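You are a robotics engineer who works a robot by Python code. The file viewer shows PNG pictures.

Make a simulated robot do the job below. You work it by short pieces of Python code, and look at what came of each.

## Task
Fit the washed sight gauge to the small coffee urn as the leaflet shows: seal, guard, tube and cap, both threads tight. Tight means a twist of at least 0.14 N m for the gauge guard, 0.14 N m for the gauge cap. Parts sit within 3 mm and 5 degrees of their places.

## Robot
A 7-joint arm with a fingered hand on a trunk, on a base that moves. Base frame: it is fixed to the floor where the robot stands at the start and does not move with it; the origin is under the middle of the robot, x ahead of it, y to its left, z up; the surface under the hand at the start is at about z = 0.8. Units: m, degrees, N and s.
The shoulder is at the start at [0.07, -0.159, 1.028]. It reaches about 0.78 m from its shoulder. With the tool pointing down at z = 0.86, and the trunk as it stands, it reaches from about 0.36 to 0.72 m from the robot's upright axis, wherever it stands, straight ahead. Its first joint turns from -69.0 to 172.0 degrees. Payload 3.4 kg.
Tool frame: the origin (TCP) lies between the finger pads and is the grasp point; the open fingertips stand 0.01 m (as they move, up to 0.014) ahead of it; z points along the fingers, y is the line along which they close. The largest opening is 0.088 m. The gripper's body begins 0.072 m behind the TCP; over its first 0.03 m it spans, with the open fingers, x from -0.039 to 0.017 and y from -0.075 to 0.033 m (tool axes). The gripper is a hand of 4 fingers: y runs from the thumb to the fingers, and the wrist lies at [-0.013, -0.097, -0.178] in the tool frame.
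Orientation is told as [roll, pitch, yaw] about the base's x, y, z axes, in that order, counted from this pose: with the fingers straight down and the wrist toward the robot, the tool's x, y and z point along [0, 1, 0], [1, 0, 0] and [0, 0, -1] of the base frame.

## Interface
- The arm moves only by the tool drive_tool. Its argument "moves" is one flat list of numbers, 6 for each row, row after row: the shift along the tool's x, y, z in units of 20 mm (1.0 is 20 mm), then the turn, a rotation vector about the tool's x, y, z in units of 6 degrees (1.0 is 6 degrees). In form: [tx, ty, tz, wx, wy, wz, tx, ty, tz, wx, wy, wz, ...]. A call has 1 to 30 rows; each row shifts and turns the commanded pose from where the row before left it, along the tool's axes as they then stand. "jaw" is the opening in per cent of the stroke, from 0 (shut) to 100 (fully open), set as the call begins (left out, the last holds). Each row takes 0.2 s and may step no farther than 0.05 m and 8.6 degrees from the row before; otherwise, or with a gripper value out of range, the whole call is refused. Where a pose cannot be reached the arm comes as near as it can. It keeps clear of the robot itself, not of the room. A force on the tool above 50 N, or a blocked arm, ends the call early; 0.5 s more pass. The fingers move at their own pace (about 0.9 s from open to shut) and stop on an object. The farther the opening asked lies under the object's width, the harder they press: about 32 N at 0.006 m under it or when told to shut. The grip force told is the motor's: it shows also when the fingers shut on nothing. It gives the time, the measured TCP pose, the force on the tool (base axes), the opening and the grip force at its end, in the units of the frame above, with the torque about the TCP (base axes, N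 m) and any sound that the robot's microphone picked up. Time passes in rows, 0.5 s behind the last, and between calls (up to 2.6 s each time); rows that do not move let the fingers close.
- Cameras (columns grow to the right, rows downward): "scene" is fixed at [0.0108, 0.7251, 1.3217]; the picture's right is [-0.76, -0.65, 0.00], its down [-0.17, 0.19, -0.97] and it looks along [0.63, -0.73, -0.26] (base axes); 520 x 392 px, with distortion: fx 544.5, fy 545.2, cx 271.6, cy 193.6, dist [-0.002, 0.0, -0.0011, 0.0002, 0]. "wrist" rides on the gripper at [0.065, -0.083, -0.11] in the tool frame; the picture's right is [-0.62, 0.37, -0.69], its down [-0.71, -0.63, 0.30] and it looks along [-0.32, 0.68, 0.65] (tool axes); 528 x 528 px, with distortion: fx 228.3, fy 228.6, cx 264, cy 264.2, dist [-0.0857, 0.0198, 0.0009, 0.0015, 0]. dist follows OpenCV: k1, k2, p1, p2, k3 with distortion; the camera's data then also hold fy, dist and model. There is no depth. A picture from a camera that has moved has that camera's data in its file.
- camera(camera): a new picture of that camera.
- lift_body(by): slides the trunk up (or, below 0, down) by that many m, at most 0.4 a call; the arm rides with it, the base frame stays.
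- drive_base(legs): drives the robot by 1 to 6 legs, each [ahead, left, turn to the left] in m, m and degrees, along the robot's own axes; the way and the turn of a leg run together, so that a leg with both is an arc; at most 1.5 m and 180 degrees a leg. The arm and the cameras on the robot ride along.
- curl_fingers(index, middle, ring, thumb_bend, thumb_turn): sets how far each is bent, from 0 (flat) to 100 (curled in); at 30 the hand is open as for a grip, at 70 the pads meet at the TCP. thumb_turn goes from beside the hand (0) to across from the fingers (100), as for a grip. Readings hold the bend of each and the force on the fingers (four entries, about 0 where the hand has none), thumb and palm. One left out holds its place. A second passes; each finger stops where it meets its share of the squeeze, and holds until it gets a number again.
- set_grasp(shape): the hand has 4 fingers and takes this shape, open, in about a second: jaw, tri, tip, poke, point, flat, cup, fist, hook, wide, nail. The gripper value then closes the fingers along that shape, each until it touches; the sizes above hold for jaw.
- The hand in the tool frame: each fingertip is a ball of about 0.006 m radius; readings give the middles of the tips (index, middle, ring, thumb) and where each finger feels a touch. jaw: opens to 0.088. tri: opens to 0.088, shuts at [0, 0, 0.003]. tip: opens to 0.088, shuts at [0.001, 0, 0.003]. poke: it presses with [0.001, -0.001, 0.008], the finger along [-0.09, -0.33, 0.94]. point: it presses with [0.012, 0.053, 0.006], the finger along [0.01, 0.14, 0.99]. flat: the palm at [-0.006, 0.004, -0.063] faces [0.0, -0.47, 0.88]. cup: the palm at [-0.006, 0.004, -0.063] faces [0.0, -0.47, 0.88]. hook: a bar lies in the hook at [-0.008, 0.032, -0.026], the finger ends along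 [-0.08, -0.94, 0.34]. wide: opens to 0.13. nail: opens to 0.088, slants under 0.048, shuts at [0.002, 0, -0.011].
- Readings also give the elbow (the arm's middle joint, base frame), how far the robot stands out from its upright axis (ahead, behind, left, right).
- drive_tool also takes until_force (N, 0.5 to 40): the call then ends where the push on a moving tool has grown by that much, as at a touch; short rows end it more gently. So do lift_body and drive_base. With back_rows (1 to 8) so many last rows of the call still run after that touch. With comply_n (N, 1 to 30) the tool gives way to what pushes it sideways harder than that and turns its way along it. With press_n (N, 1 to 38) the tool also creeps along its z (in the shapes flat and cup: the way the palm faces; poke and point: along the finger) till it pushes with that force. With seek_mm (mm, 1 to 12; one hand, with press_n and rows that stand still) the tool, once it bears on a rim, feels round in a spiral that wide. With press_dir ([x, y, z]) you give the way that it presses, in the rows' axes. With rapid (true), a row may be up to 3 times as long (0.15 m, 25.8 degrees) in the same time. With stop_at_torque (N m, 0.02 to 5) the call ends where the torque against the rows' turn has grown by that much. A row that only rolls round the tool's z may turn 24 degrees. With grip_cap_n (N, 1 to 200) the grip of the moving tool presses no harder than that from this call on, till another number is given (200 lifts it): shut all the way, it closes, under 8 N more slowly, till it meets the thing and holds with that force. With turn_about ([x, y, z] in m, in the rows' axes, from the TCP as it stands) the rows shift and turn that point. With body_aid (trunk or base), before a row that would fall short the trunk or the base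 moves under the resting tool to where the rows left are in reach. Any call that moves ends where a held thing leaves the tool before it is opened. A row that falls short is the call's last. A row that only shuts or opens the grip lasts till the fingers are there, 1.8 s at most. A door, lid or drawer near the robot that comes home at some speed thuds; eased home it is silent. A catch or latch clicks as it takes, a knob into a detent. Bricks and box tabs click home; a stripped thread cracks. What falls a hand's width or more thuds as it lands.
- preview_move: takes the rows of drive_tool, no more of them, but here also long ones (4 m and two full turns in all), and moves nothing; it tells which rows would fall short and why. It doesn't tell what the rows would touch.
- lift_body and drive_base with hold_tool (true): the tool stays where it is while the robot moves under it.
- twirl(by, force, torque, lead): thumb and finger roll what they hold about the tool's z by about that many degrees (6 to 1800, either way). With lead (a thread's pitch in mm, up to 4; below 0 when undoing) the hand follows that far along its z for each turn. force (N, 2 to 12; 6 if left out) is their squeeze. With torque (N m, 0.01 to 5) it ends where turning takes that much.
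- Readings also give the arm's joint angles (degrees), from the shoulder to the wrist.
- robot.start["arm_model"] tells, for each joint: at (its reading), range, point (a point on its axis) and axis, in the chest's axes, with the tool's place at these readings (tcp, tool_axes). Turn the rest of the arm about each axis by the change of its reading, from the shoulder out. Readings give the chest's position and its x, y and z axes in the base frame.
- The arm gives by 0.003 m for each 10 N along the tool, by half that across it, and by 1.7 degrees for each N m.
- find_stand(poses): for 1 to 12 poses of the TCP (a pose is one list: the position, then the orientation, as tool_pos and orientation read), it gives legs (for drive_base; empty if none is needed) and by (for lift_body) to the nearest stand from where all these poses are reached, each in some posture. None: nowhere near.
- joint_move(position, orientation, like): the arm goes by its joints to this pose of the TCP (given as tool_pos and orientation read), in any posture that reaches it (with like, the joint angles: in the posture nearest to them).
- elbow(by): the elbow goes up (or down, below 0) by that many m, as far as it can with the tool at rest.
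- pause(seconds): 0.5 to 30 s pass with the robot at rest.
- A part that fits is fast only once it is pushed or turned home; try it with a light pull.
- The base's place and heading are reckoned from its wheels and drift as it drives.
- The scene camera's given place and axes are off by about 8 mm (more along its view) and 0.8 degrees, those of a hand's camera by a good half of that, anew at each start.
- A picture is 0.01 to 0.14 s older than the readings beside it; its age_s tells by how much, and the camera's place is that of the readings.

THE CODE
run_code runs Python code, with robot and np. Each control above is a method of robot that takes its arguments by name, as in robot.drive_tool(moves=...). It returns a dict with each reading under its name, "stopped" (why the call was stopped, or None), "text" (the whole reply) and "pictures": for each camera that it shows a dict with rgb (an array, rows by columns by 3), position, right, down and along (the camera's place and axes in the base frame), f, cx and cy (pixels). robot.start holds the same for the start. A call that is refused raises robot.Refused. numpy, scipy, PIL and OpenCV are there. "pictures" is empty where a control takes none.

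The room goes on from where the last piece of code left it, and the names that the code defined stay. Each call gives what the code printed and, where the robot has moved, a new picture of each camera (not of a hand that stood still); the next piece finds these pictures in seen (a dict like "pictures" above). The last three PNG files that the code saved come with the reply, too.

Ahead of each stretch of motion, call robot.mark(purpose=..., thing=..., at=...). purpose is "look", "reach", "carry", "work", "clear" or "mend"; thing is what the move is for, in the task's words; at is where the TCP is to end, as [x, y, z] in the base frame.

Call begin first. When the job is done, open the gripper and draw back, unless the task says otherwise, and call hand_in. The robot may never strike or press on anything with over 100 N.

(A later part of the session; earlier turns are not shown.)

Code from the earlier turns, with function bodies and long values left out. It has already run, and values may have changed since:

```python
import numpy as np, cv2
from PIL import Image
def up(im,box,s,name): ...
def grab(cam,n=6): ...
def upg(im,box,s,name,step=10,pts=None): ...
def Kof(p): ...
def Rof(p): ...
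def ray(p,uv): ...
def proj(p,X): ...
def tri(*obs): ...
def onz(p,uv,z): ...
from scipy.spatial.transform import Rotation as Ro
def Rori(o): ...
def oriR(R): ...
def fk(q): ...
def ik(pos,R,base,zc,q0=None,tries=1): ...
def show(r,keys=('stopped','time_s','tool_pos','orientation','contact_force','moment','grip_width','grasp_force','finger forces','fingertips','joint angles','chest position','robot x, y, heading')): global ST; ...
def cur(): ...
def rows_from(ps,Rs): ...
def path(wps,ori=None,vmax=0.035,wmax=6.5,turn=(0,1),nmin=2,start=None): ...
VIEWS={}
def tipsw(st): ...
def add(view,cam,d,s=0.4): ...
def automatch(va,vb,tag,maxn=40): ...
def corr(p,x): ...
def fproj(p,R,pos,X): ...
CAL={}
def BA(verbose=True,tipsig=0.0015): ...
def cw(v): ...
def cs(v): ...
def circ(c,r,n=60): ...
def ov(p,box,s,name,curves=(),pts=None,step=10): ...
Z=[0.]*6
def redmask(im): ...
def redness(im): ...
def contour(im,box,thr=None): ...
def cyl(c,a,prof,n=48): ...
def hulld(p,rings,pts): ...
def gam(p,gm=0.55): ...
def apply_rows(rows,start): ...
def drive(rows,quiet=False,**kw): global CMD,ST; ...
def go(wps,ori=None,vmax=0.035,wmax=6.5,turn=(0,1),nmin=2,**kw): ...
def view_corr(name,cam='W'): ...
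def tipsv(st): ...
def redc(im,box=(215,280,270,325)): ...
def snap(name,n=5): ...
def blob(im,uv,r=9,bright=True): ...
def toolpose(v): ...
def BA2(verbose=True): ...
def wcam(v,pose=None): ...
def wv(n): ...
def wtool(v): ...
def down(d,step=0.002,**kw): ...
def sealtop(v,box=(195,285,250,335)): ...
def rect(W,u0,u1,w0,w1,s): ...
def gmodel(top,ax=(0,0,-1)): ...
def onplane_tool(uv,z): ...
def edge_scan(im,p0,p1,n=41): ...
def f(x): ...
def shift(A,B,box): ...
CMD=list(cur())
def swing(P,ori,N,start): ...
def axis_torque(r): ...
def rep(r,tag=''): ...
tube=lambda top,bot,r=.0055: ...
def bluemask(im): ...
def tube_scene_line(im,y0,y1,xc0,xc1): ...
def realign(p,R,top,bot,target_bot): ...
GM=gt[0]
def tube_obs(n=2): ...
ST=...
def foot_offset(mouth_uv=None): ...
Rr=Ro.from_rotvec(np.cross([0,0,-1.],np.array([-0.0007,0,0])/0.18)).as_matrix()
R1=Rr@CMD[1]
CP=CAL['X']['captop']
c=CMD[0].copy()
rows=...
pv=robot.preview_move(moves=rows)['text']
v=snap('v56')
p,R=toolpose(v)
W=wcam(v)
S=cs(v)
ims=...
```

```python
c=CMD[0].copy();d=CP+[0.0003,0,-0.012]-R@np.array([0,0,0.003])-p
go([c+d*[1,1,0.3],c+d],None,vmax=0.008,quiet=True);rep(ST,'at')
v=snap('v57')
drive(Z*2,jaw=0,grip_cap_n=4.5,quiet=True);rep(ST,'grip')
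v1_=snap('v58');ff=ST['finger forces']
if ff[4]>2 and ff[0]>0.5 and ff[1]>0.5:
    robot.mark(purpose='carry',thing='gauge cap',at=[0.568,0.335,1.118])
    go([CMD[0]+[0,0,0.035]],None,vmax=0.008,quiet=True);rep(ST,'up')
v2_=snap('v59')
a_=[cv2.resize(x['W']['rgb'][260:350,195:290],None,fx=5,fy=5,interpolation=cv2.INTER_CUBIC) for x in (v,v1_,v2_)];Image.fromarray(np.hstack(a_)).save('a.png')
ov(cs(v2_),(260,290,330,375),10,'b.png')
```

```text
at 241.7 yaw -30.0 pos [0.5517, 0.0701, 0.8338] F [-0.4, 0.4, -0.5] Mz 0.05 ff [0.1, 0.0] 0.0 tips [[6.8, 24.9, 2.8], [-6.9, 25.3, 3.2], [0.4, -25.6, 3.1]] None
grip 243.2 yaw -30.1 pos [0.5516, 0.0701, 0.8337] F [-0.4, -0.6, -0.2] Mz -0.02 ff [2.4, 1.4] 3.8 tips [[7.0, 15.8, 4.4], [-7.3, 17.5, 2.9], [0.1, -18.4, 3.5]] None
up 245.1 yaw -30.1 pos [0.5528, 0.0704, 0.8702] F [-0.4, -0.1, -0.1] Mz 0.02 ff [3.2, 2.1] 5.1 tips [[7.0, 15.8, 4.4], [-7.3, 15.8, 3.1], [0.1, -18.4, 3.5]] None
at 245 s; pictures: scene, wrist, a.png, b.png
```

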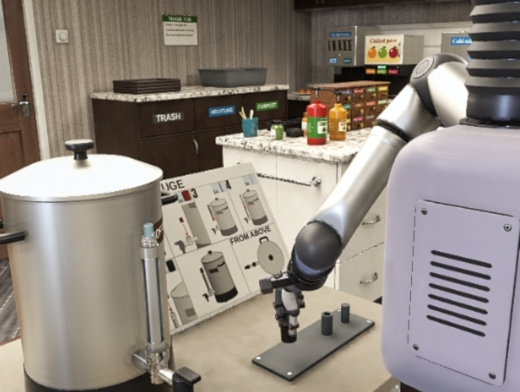

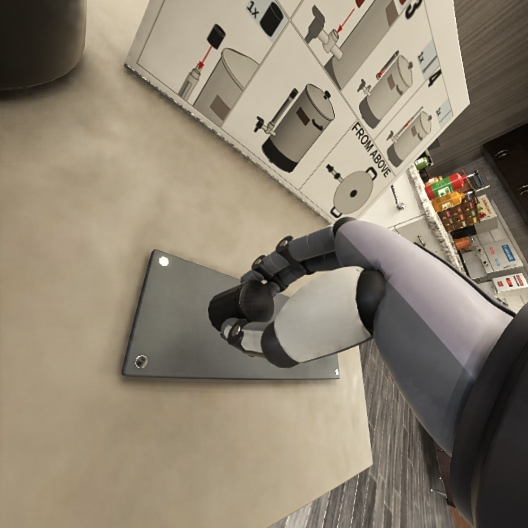

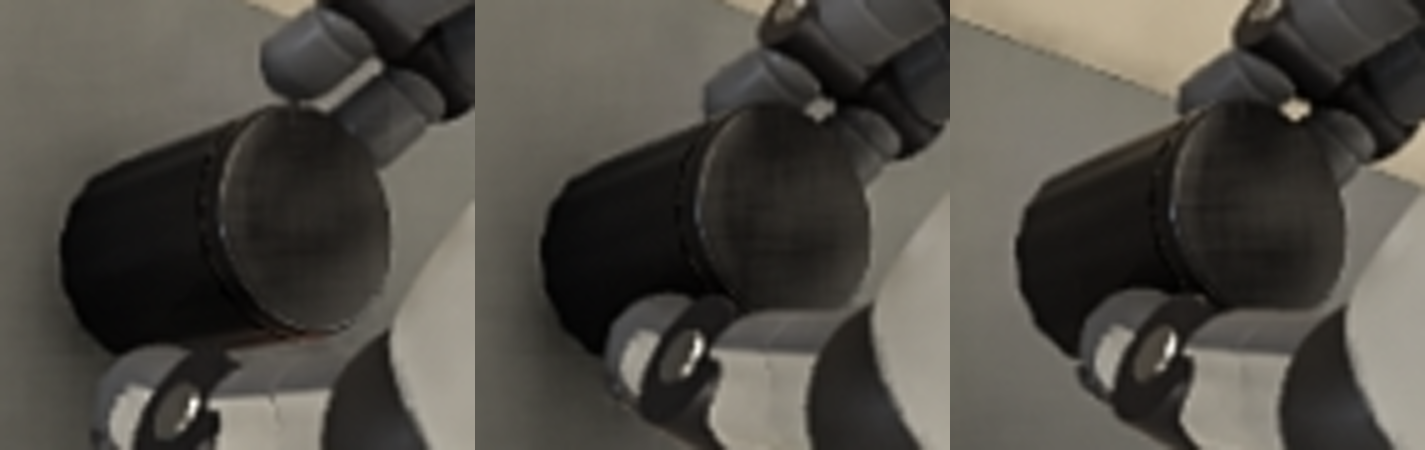

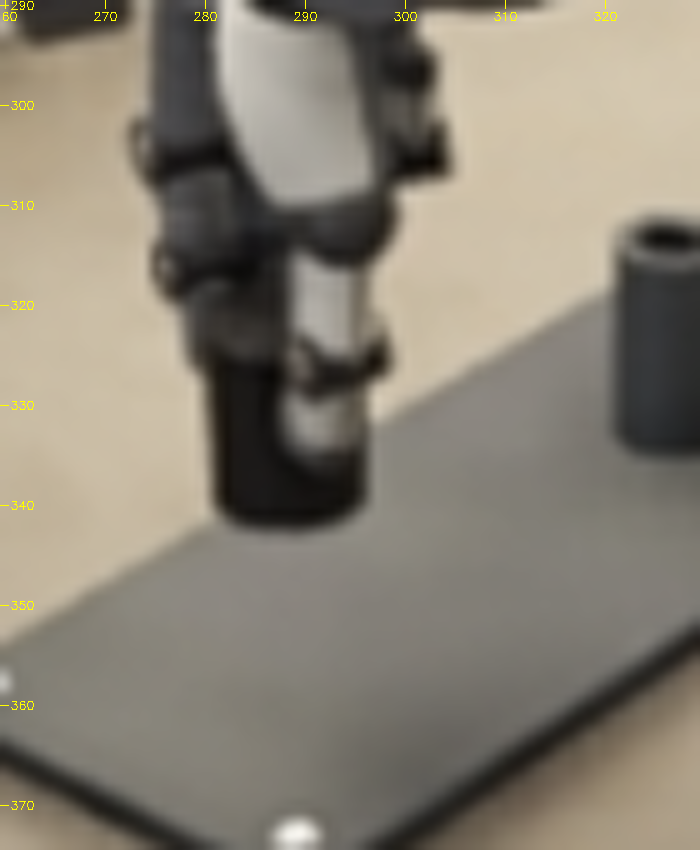

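```python
rows=path([[0.55,0.075,1.0],[0.535,0.16,1.17],[0.56,0.31,1.185],[GM[0]+0.0003,GM[1],1.152]],[0,0,-60],vmax=0.03,start=CMD,turn=(0.1,0.8))
pv=robot.preview_move(moves=rows)['text'];print(len(rows)//6,pv)
print(np.array([apply_rows(rows[:6*i],CMD)[0] for i in range(len(rows)//6-6,len(rows)//6+1)]))
if pv.startswith('every row'): drive(rows)
v=snap('v60');p,R=toolpose(v);W=wcam(v);S=cs(v);print(p)
capm=lambda top,ax:cyl(top,ax,[(0,.0135),(.035,.0138)])
cm=capm(p+R@np.array([-0.0003,0.0003,-0.009]),R[:,2])
ov(W,(170,265,285,350),9,'a.png',cm+[circ(GM,.0085),circ(GM-[0,0,.012],.0118)])
ov(S,(120,175,180,260),12,'b.png',cm+[circ(GM,.0085)])
```

```text
18 every row is in reach
fingertips at the last pose, as now bent (base frame): [[0.581, 0.326, 1.147], [0.569, 0.319, 1.148], [0.547, 0.33, 1.204], [0.558, 0.352, 1.148]]
[[0.5501 0.2104 1.1335]
 [0.5522 0.2354 1.1478]
 [0.5552 0.2621 1.1583]
 [0.5592 0.2901 1.1639]
 [0.5636 0.3156 1.1626]
 [0.5669 0.3303 1.1565]
 [0.5683 0.3351 1.152 ]]
stopped None
time_s 249.2
tool_pos [0.5678, 0.337, 1.1519]
orientation [-0.2, 0.1, -60.0]
contact_force [-0.8, -0.2, 0.1]
moment [-0.01, -0.02, 0.01]
grip_width 0.0205
grasp_force 5.2
finger forces [3.0, 2.2, 0.0, 0.1, 4.8, 0.0]
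fingertips [[0.007, 0.0158, 0.0044], [-0.0073, 0.0158, 0.0031], [-0.0208, -0.0049, -0.0534], [0.0, -0.0176, 0.0022]]
joint angles [140.5, 0.0, 54.7, 87.9, 115.1, 90.8, -54.7]
chest position [0.0926, 0.3144, 1.2018]
robot x, y, heading [0.0938, 0.3157, -0.2]
cmd [0.5683 0.3351 1.152 ] [  0.   0. -60.] err mm [-0.502   1.9391 -0.1   ]
[0.5677 0.3367 1.1524]
at 249 s; pictures: scene, wrist, a.png, b.png
```

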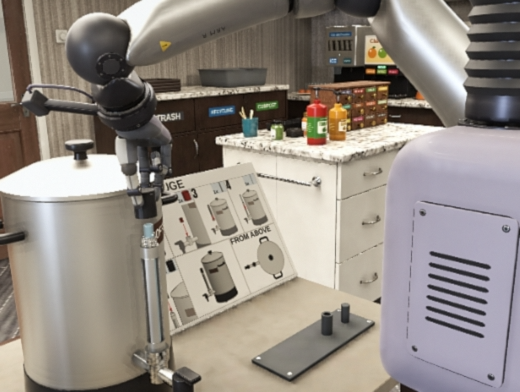

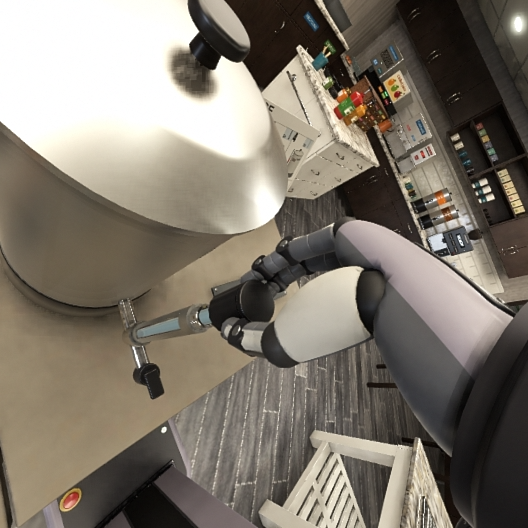

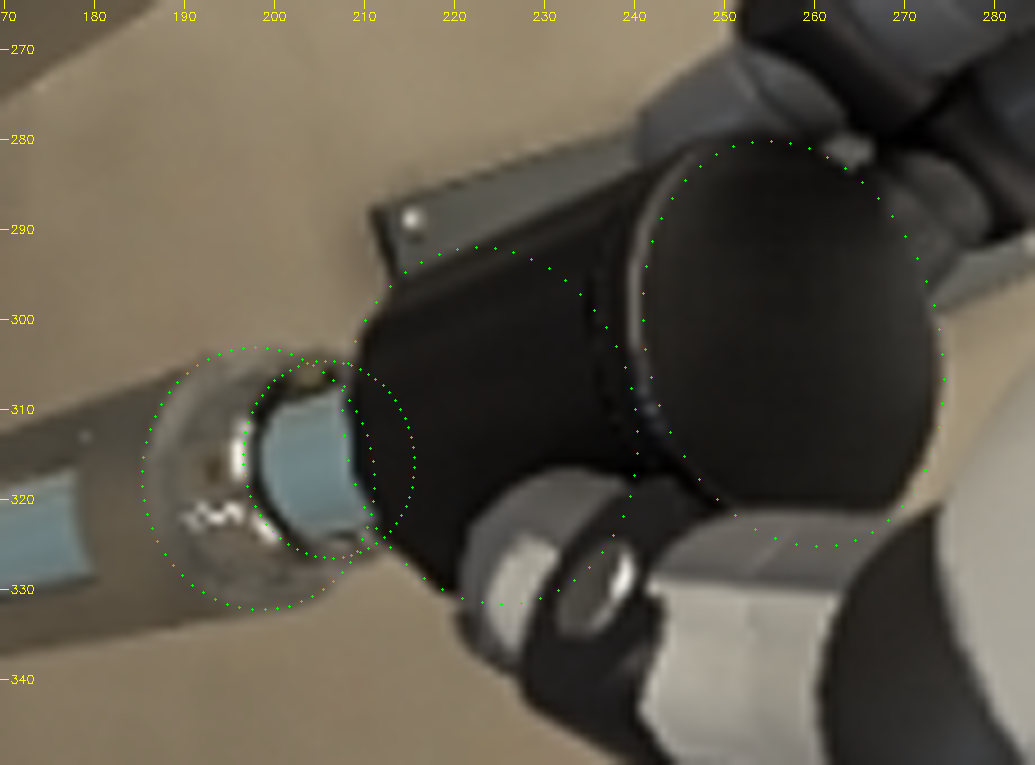

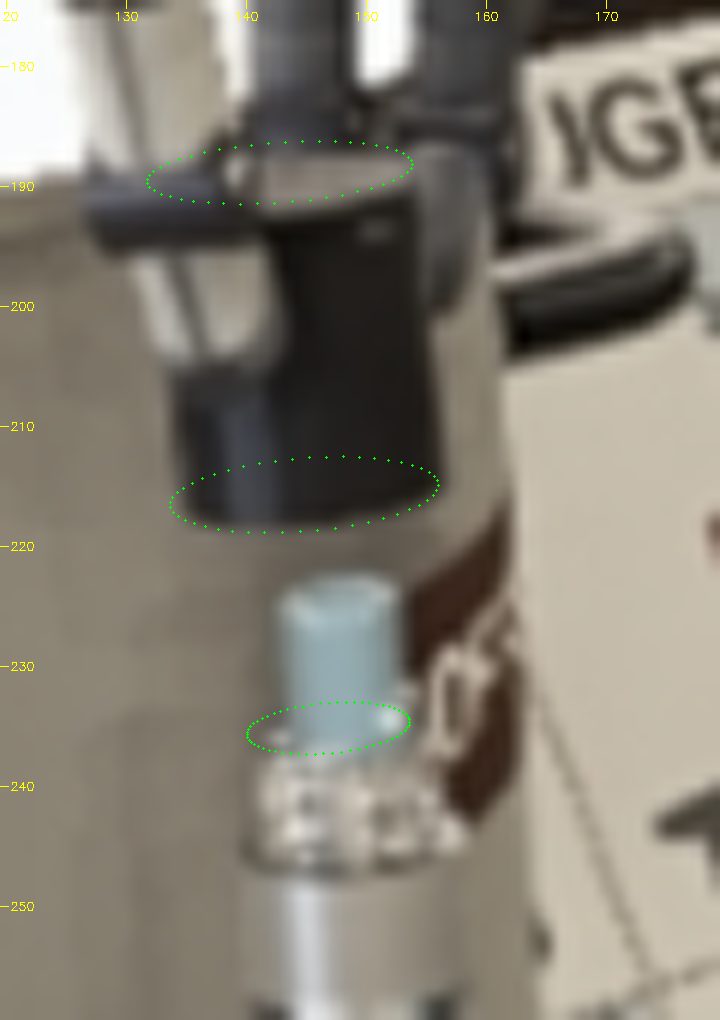

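```python
c=CMD[0].copy()
go([c+[0.0002,-0.0016,-0.004],c+[0.0002,-0.0016,-0.008],c+[0.0002,-0.0016,-0.0235]],None,vmax=0.004,until_force=3,quiet=True);rep(ST)
v=snap('v61');p,R=toolpose(v);W=wcam(v);S=cs(v);print(p)
cm=capm(p+R@np.array([-0.0003,0.0003,-0.009]),R[:,2])
ov(W,(180,265,285,350),9,'a.png',cm+[circ(GM,.0085),circ(GM-[0,0,.012],.0118)])
ov(S,(120,190,180,265),12,'b.png',cm+[circ(GM,.0085)])
```

```text
251.5 yaw -60.0 pos [0.5676, 0.3334, 1.1288] F [-0.2, 0.2, 0.2] Mz 0.0 ff [3.1, 2.2] 4.7 tips [[7.0, 15.8, 4.4], [-7.3, 15.8, 3.1], [0.0, -17.6, 2.2]] None
[0.5681 0.3333 1.1279]
at 251 s; pictures: scene, wrist, a.png, b.png
```

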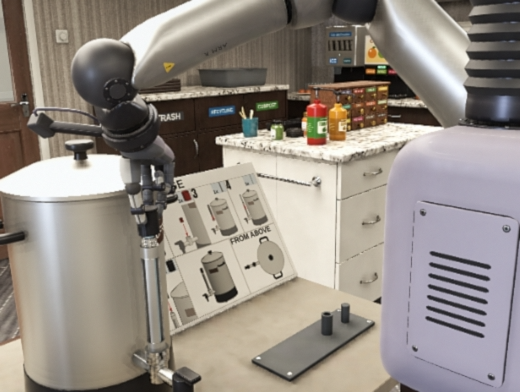

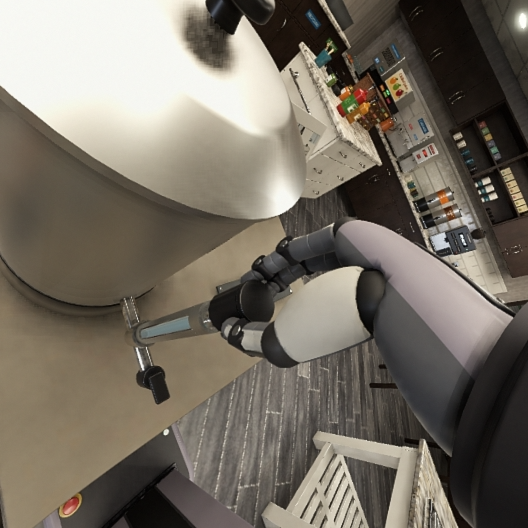

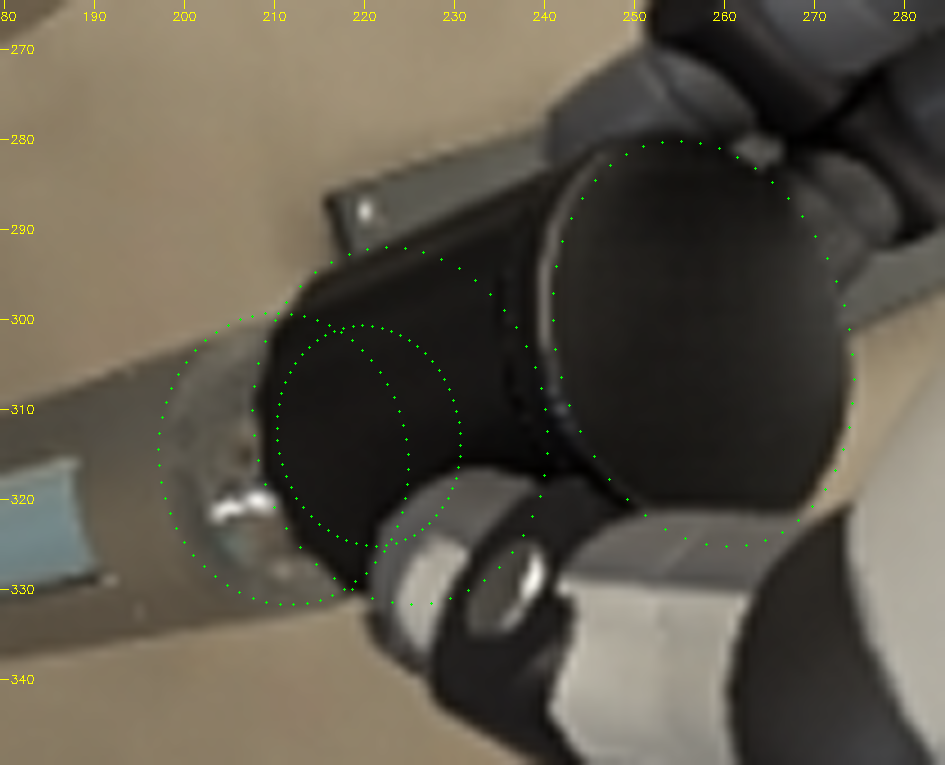

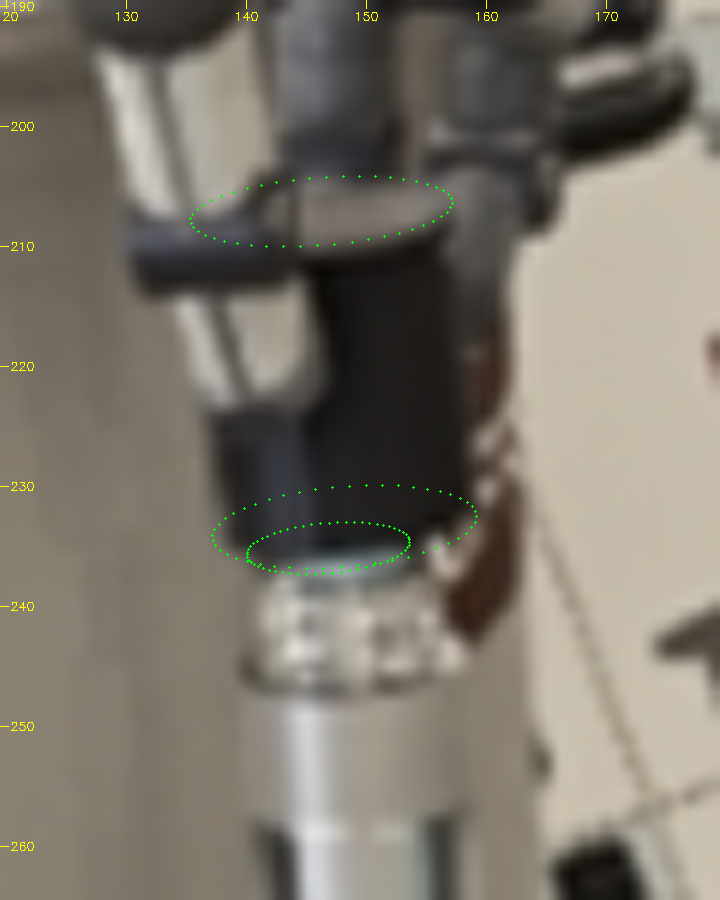

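```python
R=CMD[1]
rows=list(np.r_[R.T@np.array([0,0.0011,-0.0005])/0.02,0,0,0])+list(np.r_[R.T@np.array([0,0,-0.001])/0.02,0,0,0])*13
drive(rows,until_force=3.5)
v=snap('v62');p,R=toolpose(v);W=wcam(v);S=cs(v);print(p)
cm=capm(p+R@np.array([-0.0003,0.0003,-0.009]),R[:,2])
ov(W,(180,265,285,350),9,'a.png',cm+[circ(GM-[0,0,.012],.0118)])
ov(S,(120,190,180,265),12,'b.png',cm)
```

```text
stopped stopped in row 14: the force on the tool changed by as much as was asked; the commanded pose now lies on the row's line, as far along as the tool got
time_s 255.0
tool_pos [0.5679, 0.3347, 1.1181]
orientation [-0.2, 0.1, -60.0]
contact_force [-0.9, -2.1, 0.7]
moment [-0.04, 0.04, 0.01]
grip_width 0.0213
grasp_force 4.7
finger forces [3.4, 2.7, 0.0, 0.0, 4.4, 0.0]
fingertips [[0.0074, 0.0152, 0.0031], [-0.0078, 0.016, 0.0025], [-0.0208, -0.0049, -0.0534], [0.0, -0.0183, 0.003]]
joint angles [137.6, -0.6, 53.0, 90.6, 113.1, 87.3, -50.9]
chest position [0.0914, 0.3132, 1.2022]
robot x, y, heading [0.0938, 0.3156, -0.2]
cmd [0.5679 0.3347 1.1181] [ -0.2   0.1 -60. ] err mm [0. 0. 0.]
[0.5679 0.3338 1.1176]
at 255 s; pictures: scene, wrist, a.png, b.png
```

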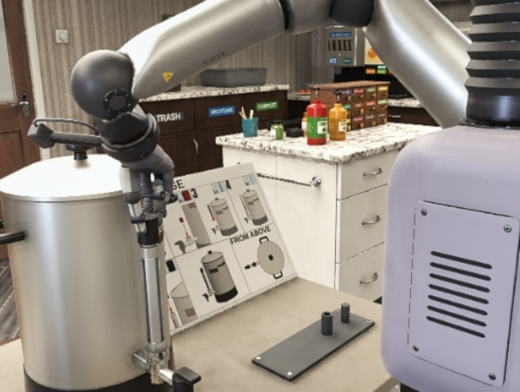

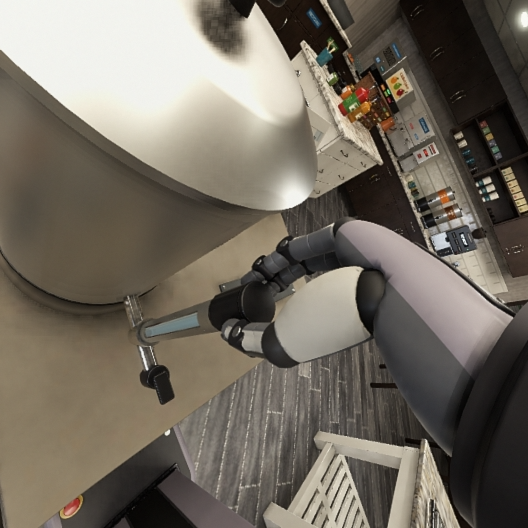

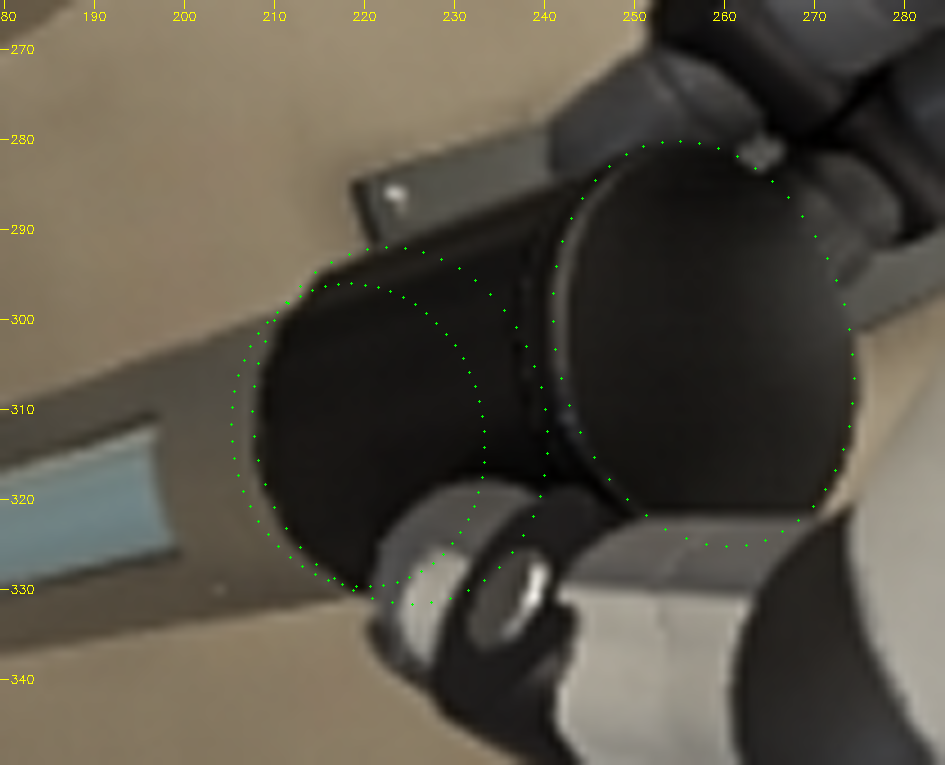

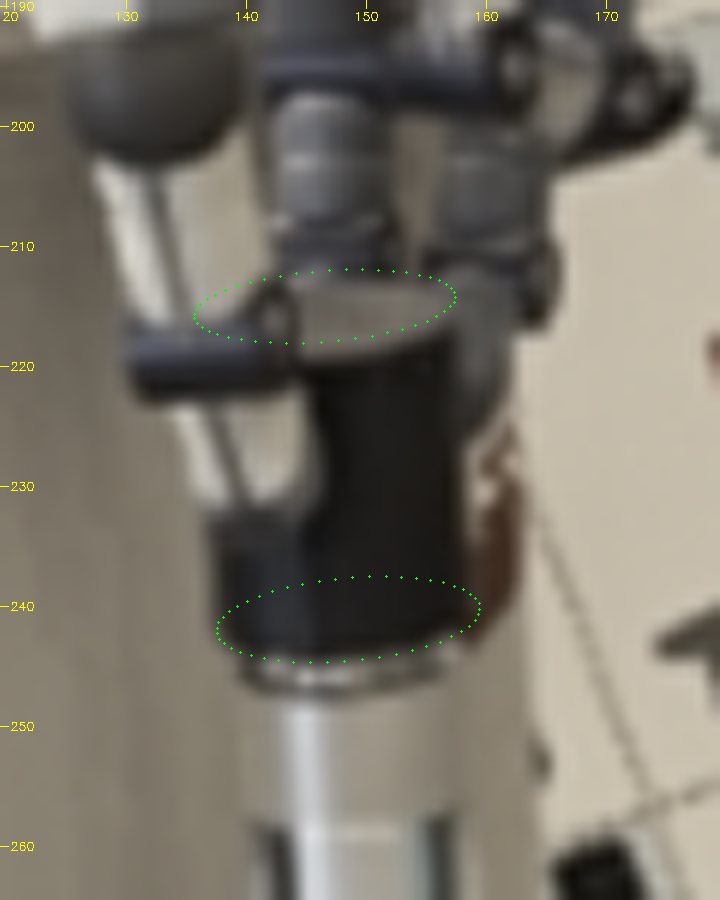

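```python
robot.mark(purpose='work',thing='gauge cap',at=[0.5677,0.334,1.116])
c=CMD[0].copy()
drive(Z+path([c+[-0.0003,-0.0006,0.022]],[0,0,-62],vmax=0.008,start=CMD),jaw=42,quiet=True);rep(ST,'up')
v=snap('v63');p,R=toolpose(v);W=wcam(v);S=cs(v);print(p)
CT=np.array([0.5677,0.3343,1.1265])
ov(W,(170,265,285,350),9,'a.png',capm(CT,[0,0,-1]))
ov(S,(120,190,180,265),12,'b.png',capm(CT,[0,0,-1]))
```

```text
up 257.2 yaw -62.0 pos [0.5674, 0.3346, 1.1383] F [-1.2, 0.2, -0.2] Mz 0.0 ff [0.0, 0.0] 0.0 tips [[6.5, 23.5, 3.6], [-8.2, 24.8, 3.2], [0.0, -26.5, 2.7]] None
[0.5675 0.3337 1.1387]
at 257 s; pictures: scene, wrist, a.png, b.png
```

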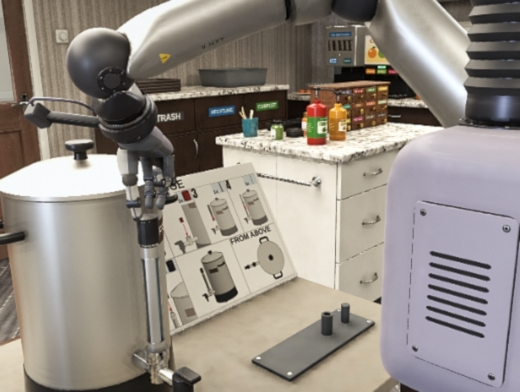

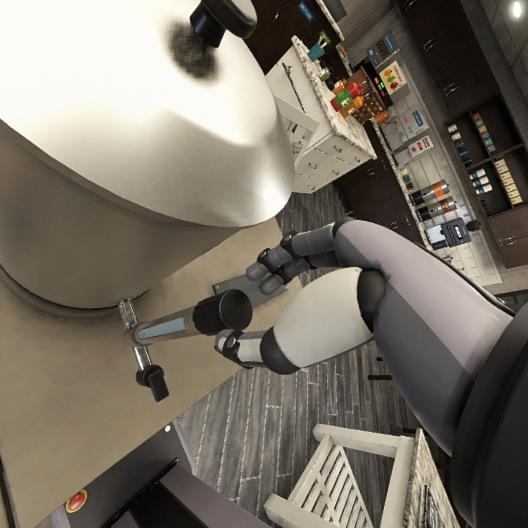

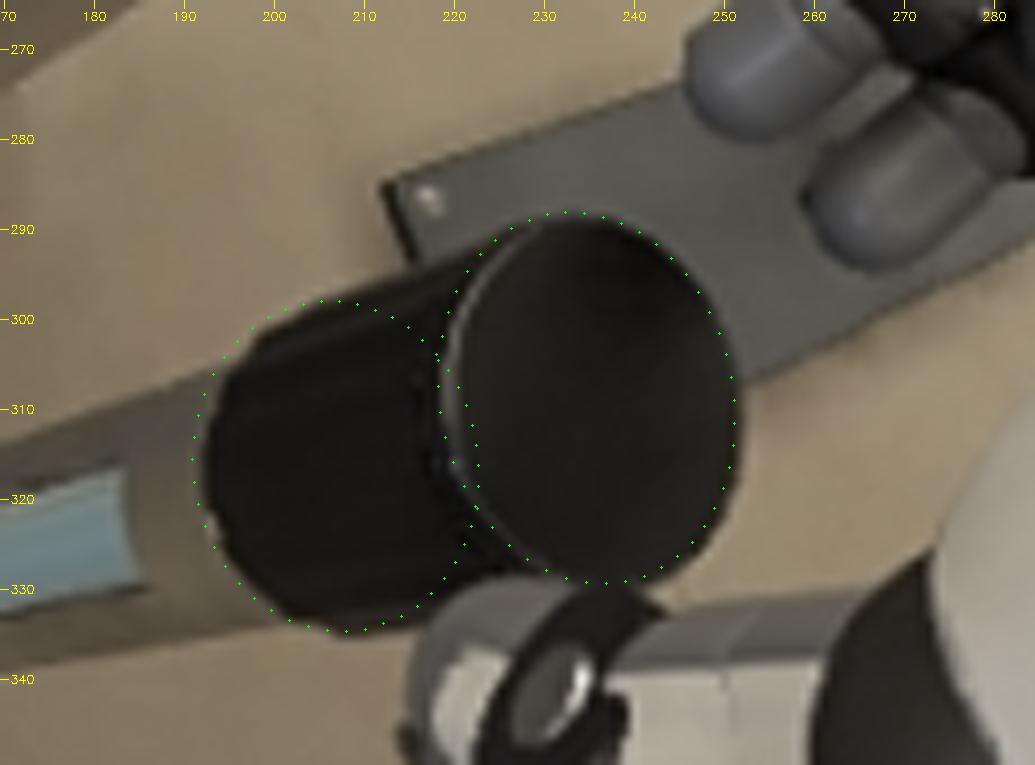

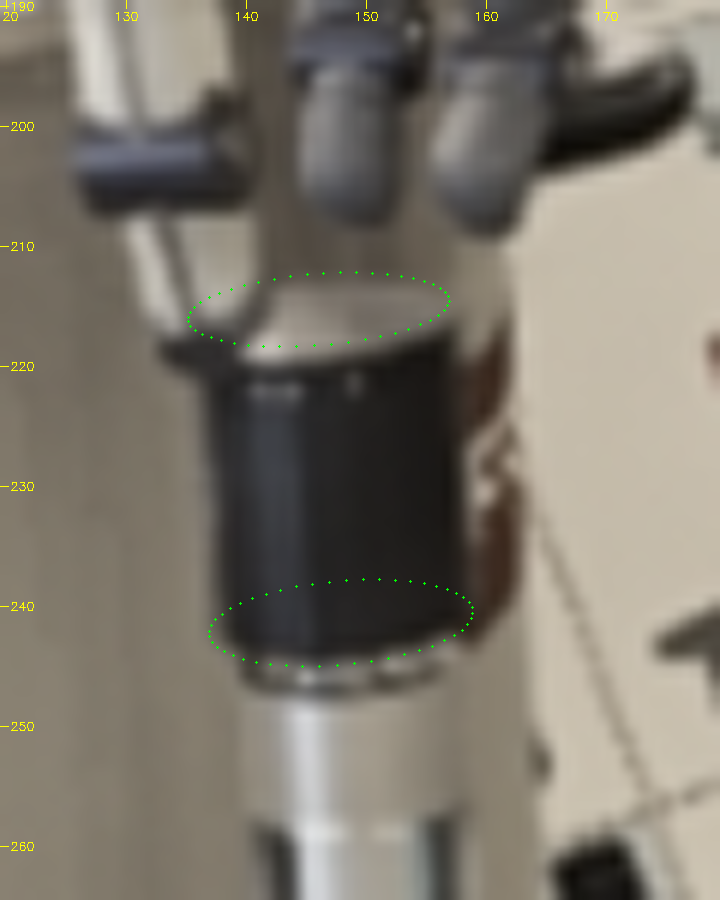

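```python
show(robot.set_grasp(shape='tip'),keys=('stopped','finger forces','contact_force'))
c=CMD[0].copy()
go([c+[0.0002,0.0002,-0.0235]],None,vmax=0.008,jaw=42,grip_cap_n=200,quiet=True);rep(ST,'down')
v=snap('v64');p,R=toolpose(v);print(p,R.T@(np.array([0.5676,0.3338,1.1253])-p))
ov(wcam(v),(190,260,295,350),8,'c.png',capm(p+R@np.array([0,0,p[2]-1.1253]),R[:,2]))
if ST['stopped'] is None and max(ST['finger forces'])<1:
    r=robot.twirl(by=1080,force=9,torque=0.08,lead=1.5);ST=r;print(r['text']);CMD=list(cur())
v=snap('v65');p,R=toolpose(v);print(p)
ov(wcam(v),(122,255,295,365),6,'a.png')
ov(cs(v),(120,190,180,265),12,'b.png',capm(CT,[0,0,-1]))
```

```text
stopped None
finger forces [0.0, 0.1, 0.0, 0.0, 0.0, 0.0]
contact_force [-0.2, -0.5, 0.1]
down 259.9 yaw -61.9 pos [0.5674, 0.3343, 1.1149] F [0.0, -0.5, -0.6] Mz 0.0 ff [0.0, 0.0] 0.1 tips [[1.0, 23.6, 2.3], [-8.8, -3.9, -39.2], [0.0, -25.4, 2.1]] None
[0.5676 0.334  1.1146] [-0.0002  0.0003 -0.0107]
time_s: 300.5
tool_pos: [0.5671, 0.3349, 1.1116]
orientation: [-0.1, -0.4, -61.9]
contact_force: [-0.1, 0.1, -0.1]
mean force: [-0.2, -0.16, 0.17]
moment: [0.01, 0.0, 0.0]
grip_width: 0.0324
grasp_force: 0.0
shape: tip
bend: [55.0, 96.0, 97.0, 55.0, 100.0]
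finger forces: [0.1, 0.0, 0.0, 0.0, 0.0, 0.1]
fingertips: [[-0.0004, 0.0221, 0.0027], [-0.0073, -0.0021, -0.0428], [-0.0213, -0.0058, -0.0495], [0.0011, -0.0216, 0.0017]]
joint angles: [137.0, -1.1, 52.7, 90.4, 113.3, 87.8, -49.0]
elbow: [0.3645, 0.1823, 1.3941]
trunk travel left (down, up): [-0.825, 0.015]
robot x, y, heading: [0.0938, 0.3156, -0.2]
stands out: [0.508, 0.236, 0.254, 0.254]
chest position: [0.0918, 0.3141, 1.2021]
chest axes: [[1.0, -0.0037, -0.0006], [0.0037, 1.0, 0.0004], [0.0006, -0.0004, 1.0]]
fingers rolled: 798.0
strokes: 19
stopped: the twist at the wrist rose to the torque asked for
[0.5673 0.3342 1.1126]
at 300 s; pictures: scene, wrist, c.png, a.png, b.png
```

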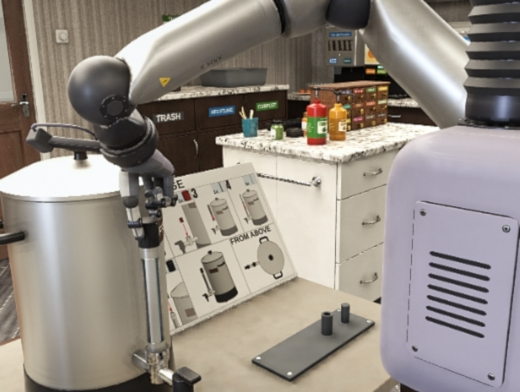

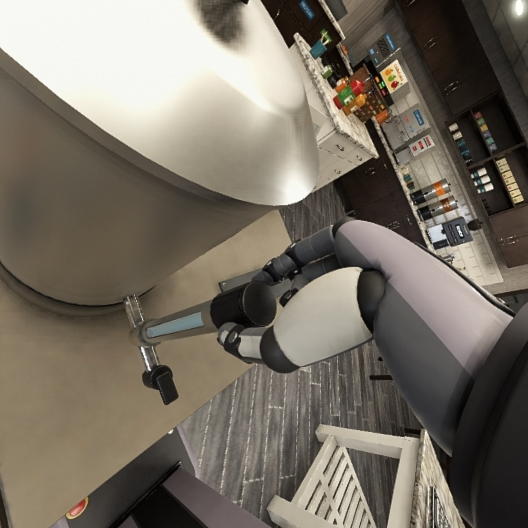

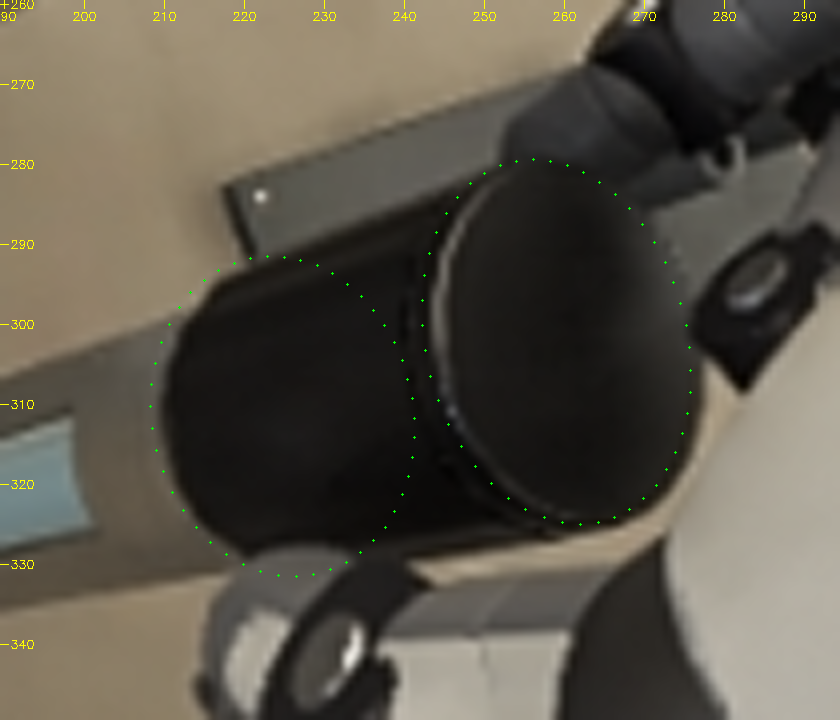

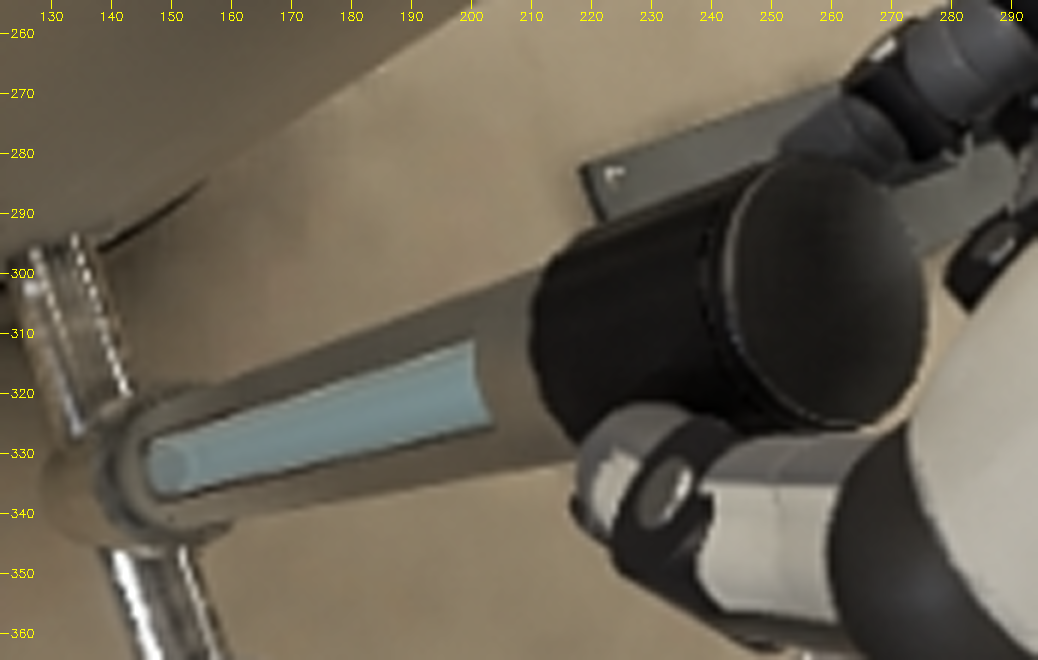

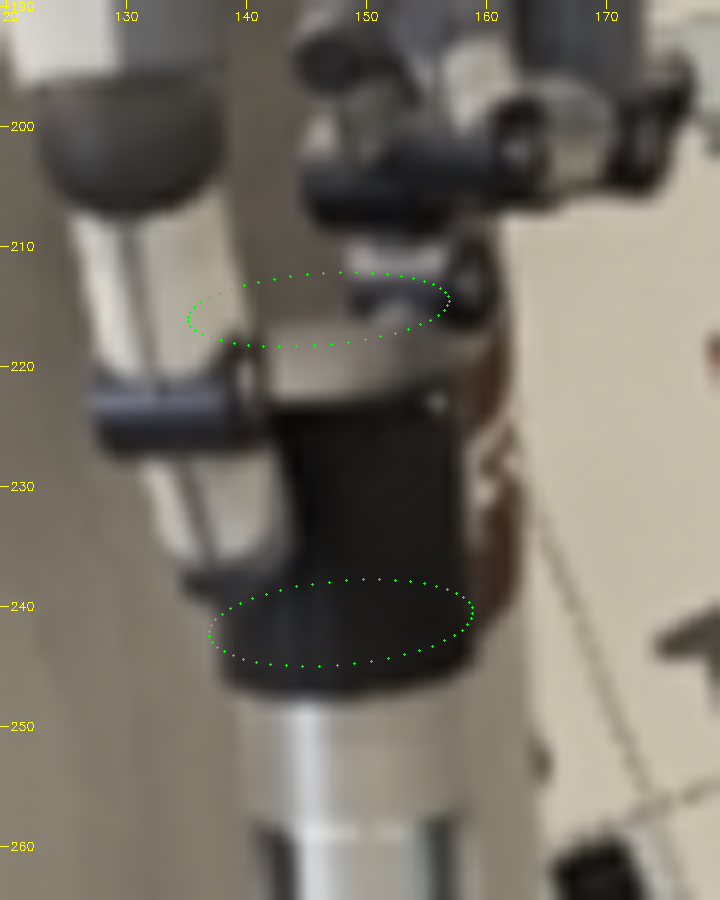

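```python
v=VIEWS['v65'];WT=wtool(v)
tT=onz(WT,(259.3,303.0),1.1121-1.1213);print(tT)
drive([(tT[0]-0.0002)/0.02,0.5*tT[1]/0.02,0,0,0,0]+Z*3,jaw=0,grip_cap_n=13.5,quiet=True);rep(ST,'grip')
vA=snap('v66');hist=[]
for i in range(9):
    Ft=CMD[1].T@np.array(ST['contact_force']);sh=np.clip(Ft[:2]*0.00008,-0.0004,0.0004)*(np.abs(Ft[:2])>2.5)
    r=drive([sh[0]/0.02,sh[1]/0.02,0,0,0,3/6],quiet=True);rep(r,i);hist.append(r['moment'][2])
    ft=np.array(r['fingertips'])
    if r['stopped'] or np.mean(hist[-2:])>0.195 or hist[-1]>0.225 or np.hypot(*r['contact_force'][:2])>6 or abs(ft[3,0])>0.004 or abs(ft[0,0])>0.004: break
v=snap('v67')
a_=[cv2.resize(gam(x['W'])['rgb'][255:355,122:300],None,fx=5,fy=5,interpolation=cv2.INTER_CUBIC) for x in (vA,v)];Image.fromarray(np.vstack(a_)).save('a.png')
a_=[cv2.resize(gam(x['S'])['rgb'][200:385,125:185],None,fx=6,fy=6,interpolation=cv2.INTER_CUBIC) for x in (vA,v)];Image.fromarray(np.hstack(a_)).save('b.png')
```

```text
[-0.0008  0.     -0.0092]
grip 301.9 yaw -61.7 pos [0.5674, 0.3343, 1.1115] F [2.9, 0.1, 0.7] Mz 0.07 ff [13.8, 0.0] 12.5 tips [[-0.2, 15.7, 3.2], [-7.0, -2.5, -46.2], [0.0, -17.6, 1.9]] None
0 302.6 yaw -64.8 pos [0.5678, 0.3342, 1.1114] F [1.3, 0.8, 0.6] Mz 0.06 ff [13.6, 0.1] 11.9 tips [[-0.2, 15.7, 3.2], [-6.6, -2.0, -48.6], [0.0, -17.6, 1.9]] None
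1 303.1 yaw -67.7 pos [0.5688, 0.3347, 1.1123] F [3.3, -0.4, 0.3] Mz 0.05 ff [14.7, 0.1] 11.8 tips [[-0.2, 15.7, 3.2], [-6.6, -2.0, -48.6], [-1.1, -17.6, 1.6]] None
2 303.9 yaw -70.7 pos [0.5691, 0.3345, 1.1123] F [3.9, 0.2, -0.7] Mz 0.13 ff [14.7, 0.0] 11.5 tips [[-0.2, 15.7, 3.2], [-6.6, -2.0, -48.6], [-1.9, -18.0, 1.6]] None
3 304.6 yaw -73.9 pos [0.5685, 0.3345, 1.1126] F [2.0, -2.5, -0.1] Mz 0.08 ff [13.6, 0.1] 11.3 tips [[-0.2, 17.0, 3.1], [-6.6, -2.0, -48.6], [-1.9, -18.0, 1.6]] None
4 305.2 yaw -76.7 pos [0.5693, 0.3341, 1.1107] F [1.1, -1.0, -0.9] Mz 0.17 ff [12.7, 0.0] 11.9 tips [[0.1, 15.5, 2.8], [-6.6, -2.0, -48.6], [-1.9, -18.0, 1.6]] None
5 306.0 yaw -79.8 pos [0.5688, 0.334, 1.1108] F [1.7, -1.2, 0.7] Mz 0.13 ff [12.9, 0.1] 11.9 tips [[0.1, 15.5, 2.8], [-6.6, -2.0, -48.6], [-2.1, -17.0, 2.6]] None
6 306.8 yaw -82.7 pos [0.569, 0.3343, 1.1108] F [-0.1, -2.6, 0.1] Mz 0.22 ff [14.1, 0.0] 11.6 tips [[0.1, 15.5, 2.8], [-6.6, -2.0, -48.6], [-2.1, -17.0, 2.6]] None
7 307.4 yaw -85.5 pos [0.5675, 0.3343, 1.1127] F [-0.1, 0.2, 0.7] Mz 0.2 ff [13.4, 0.1] 12.0 tips [[1.6, 15.9, 3.1], [-6.6, -2.0, -48.6], [-1.2, -17.5, 2.7]] None
at 307 s; pictures: scene, wrist, a.png, b.png
```

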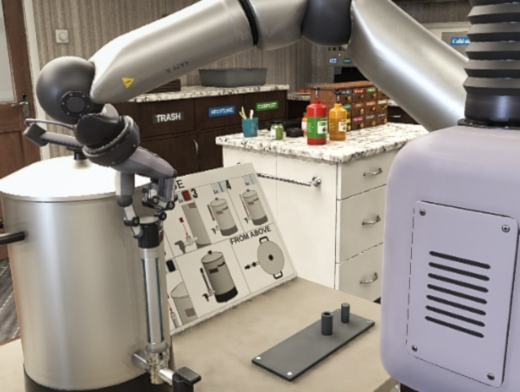

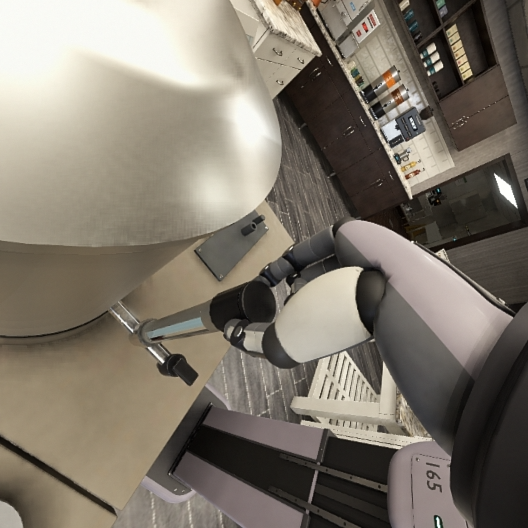

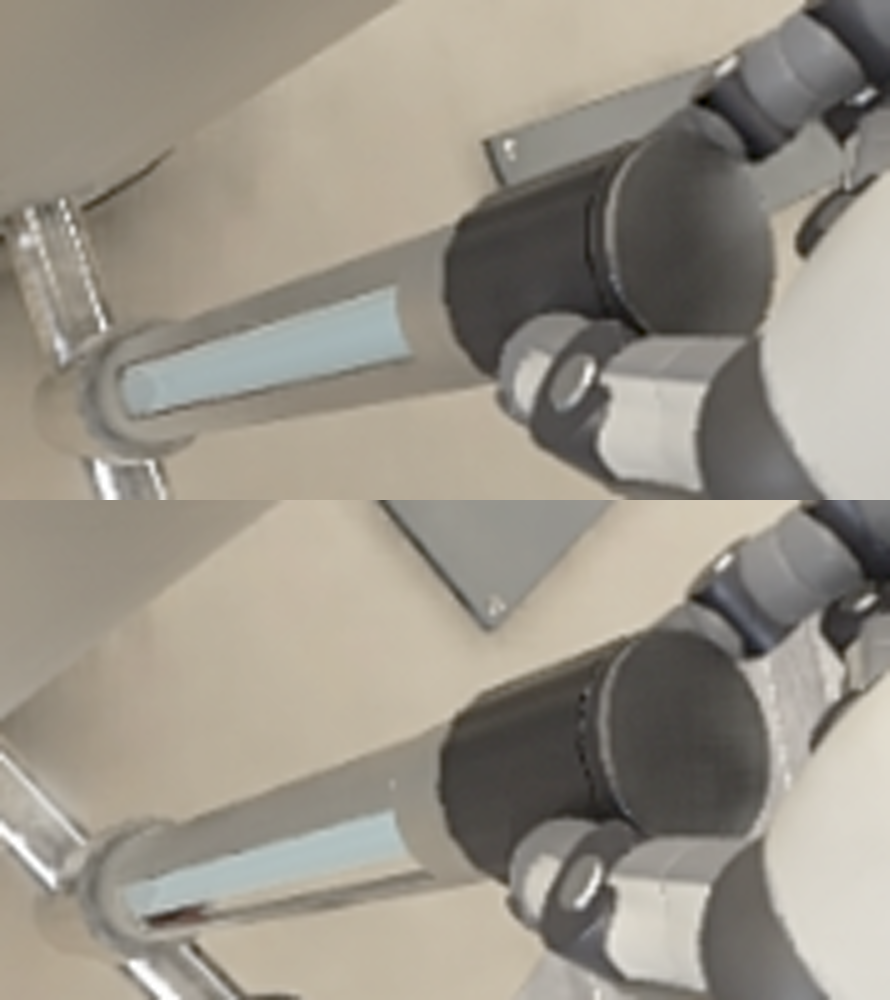

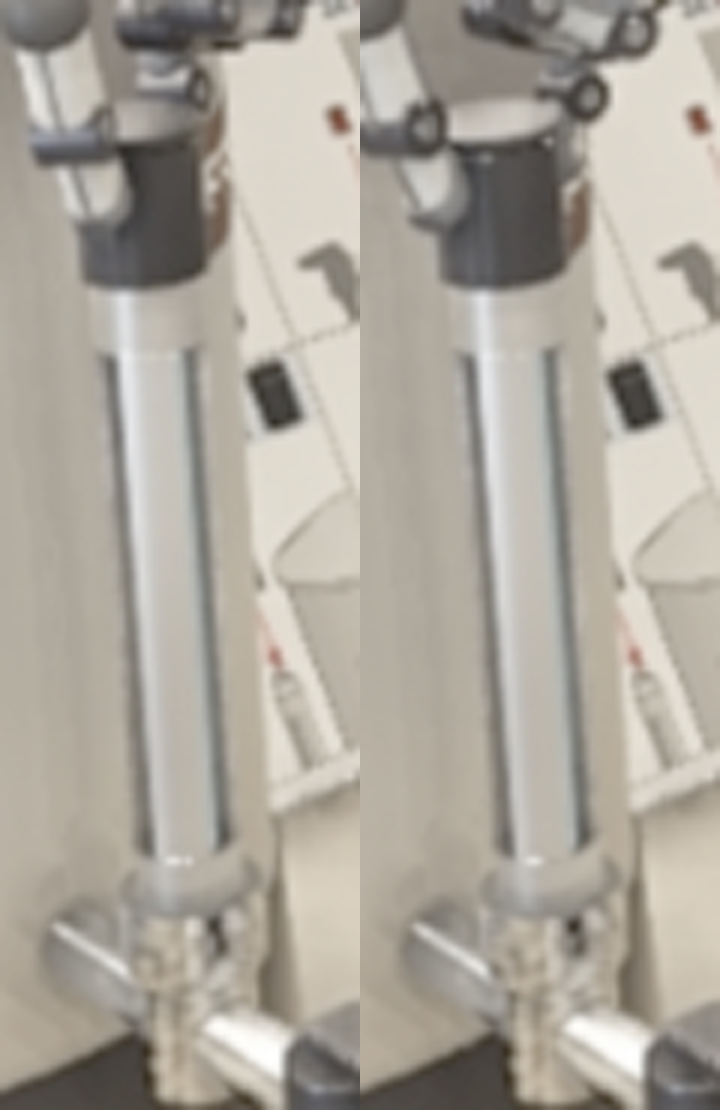

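```python
r=robot.pause(seconds=1.0)
print(r['text'])
print(CMD)
```

```text
time_s: 308.4
tool_pos: [0.5674, 0.3342, 1.1128]
orientation: [0.2, -0.3, -85.6]
contact_force: [-1.5, -1.7, -0.6]
mean force: [-0.29, -1.14, 0.27]
moment: [-0.02, -0.02, 0.23]
grip_width: 0.0207
grasp_force: 13.3
shape: tip
bend: [60.0, 100.0, 100.0, 60.0, 100.0]
finger forces: [12.5, 0.0, 0.0, 0.0, 11.7, 0.1]
fingertips: [[0.0016, 0.0159, 0.0031], [-0.0066, -0.002, -0.0486], [-0.0214, -0.0032, -0.0554], [-0.0012, -0.0175, 0.0027]]
touch: [[0.0005, 0.0135, 0.0023], -, -, [-0.0003, -0.014, 0.0023]]
joint angles: [132.9, -6.4, 50.4, 77.8, 123.7, 98.3, -35.6]
elbow: [0.3749, 0.2083, 1.3787]
trunk travel left (down, up): [-0.825, 0.015]
robot x, y, heading: [0.0938, 0.3157, -0.2]
stands out: [0.551, 0.236, 0.254, 0.254]
chest position: [0.092, 0.3147, 1.201]
chest axes: [[1.0, -0.0037, -0.0007], [0.0037, 1.0, 0.0006], [0.0007, -0.0006, 1.0]]
[array([0.567 , 0.3343, 1.1116]), array([[ 0.9974,  0.0715,  0.0017],
       [ 0.0715, -0.9974, -0.007 ],
       [ 0.0012,  0.0071, -1.    ]])]
at 308 s; pictures: scene, wrist
```

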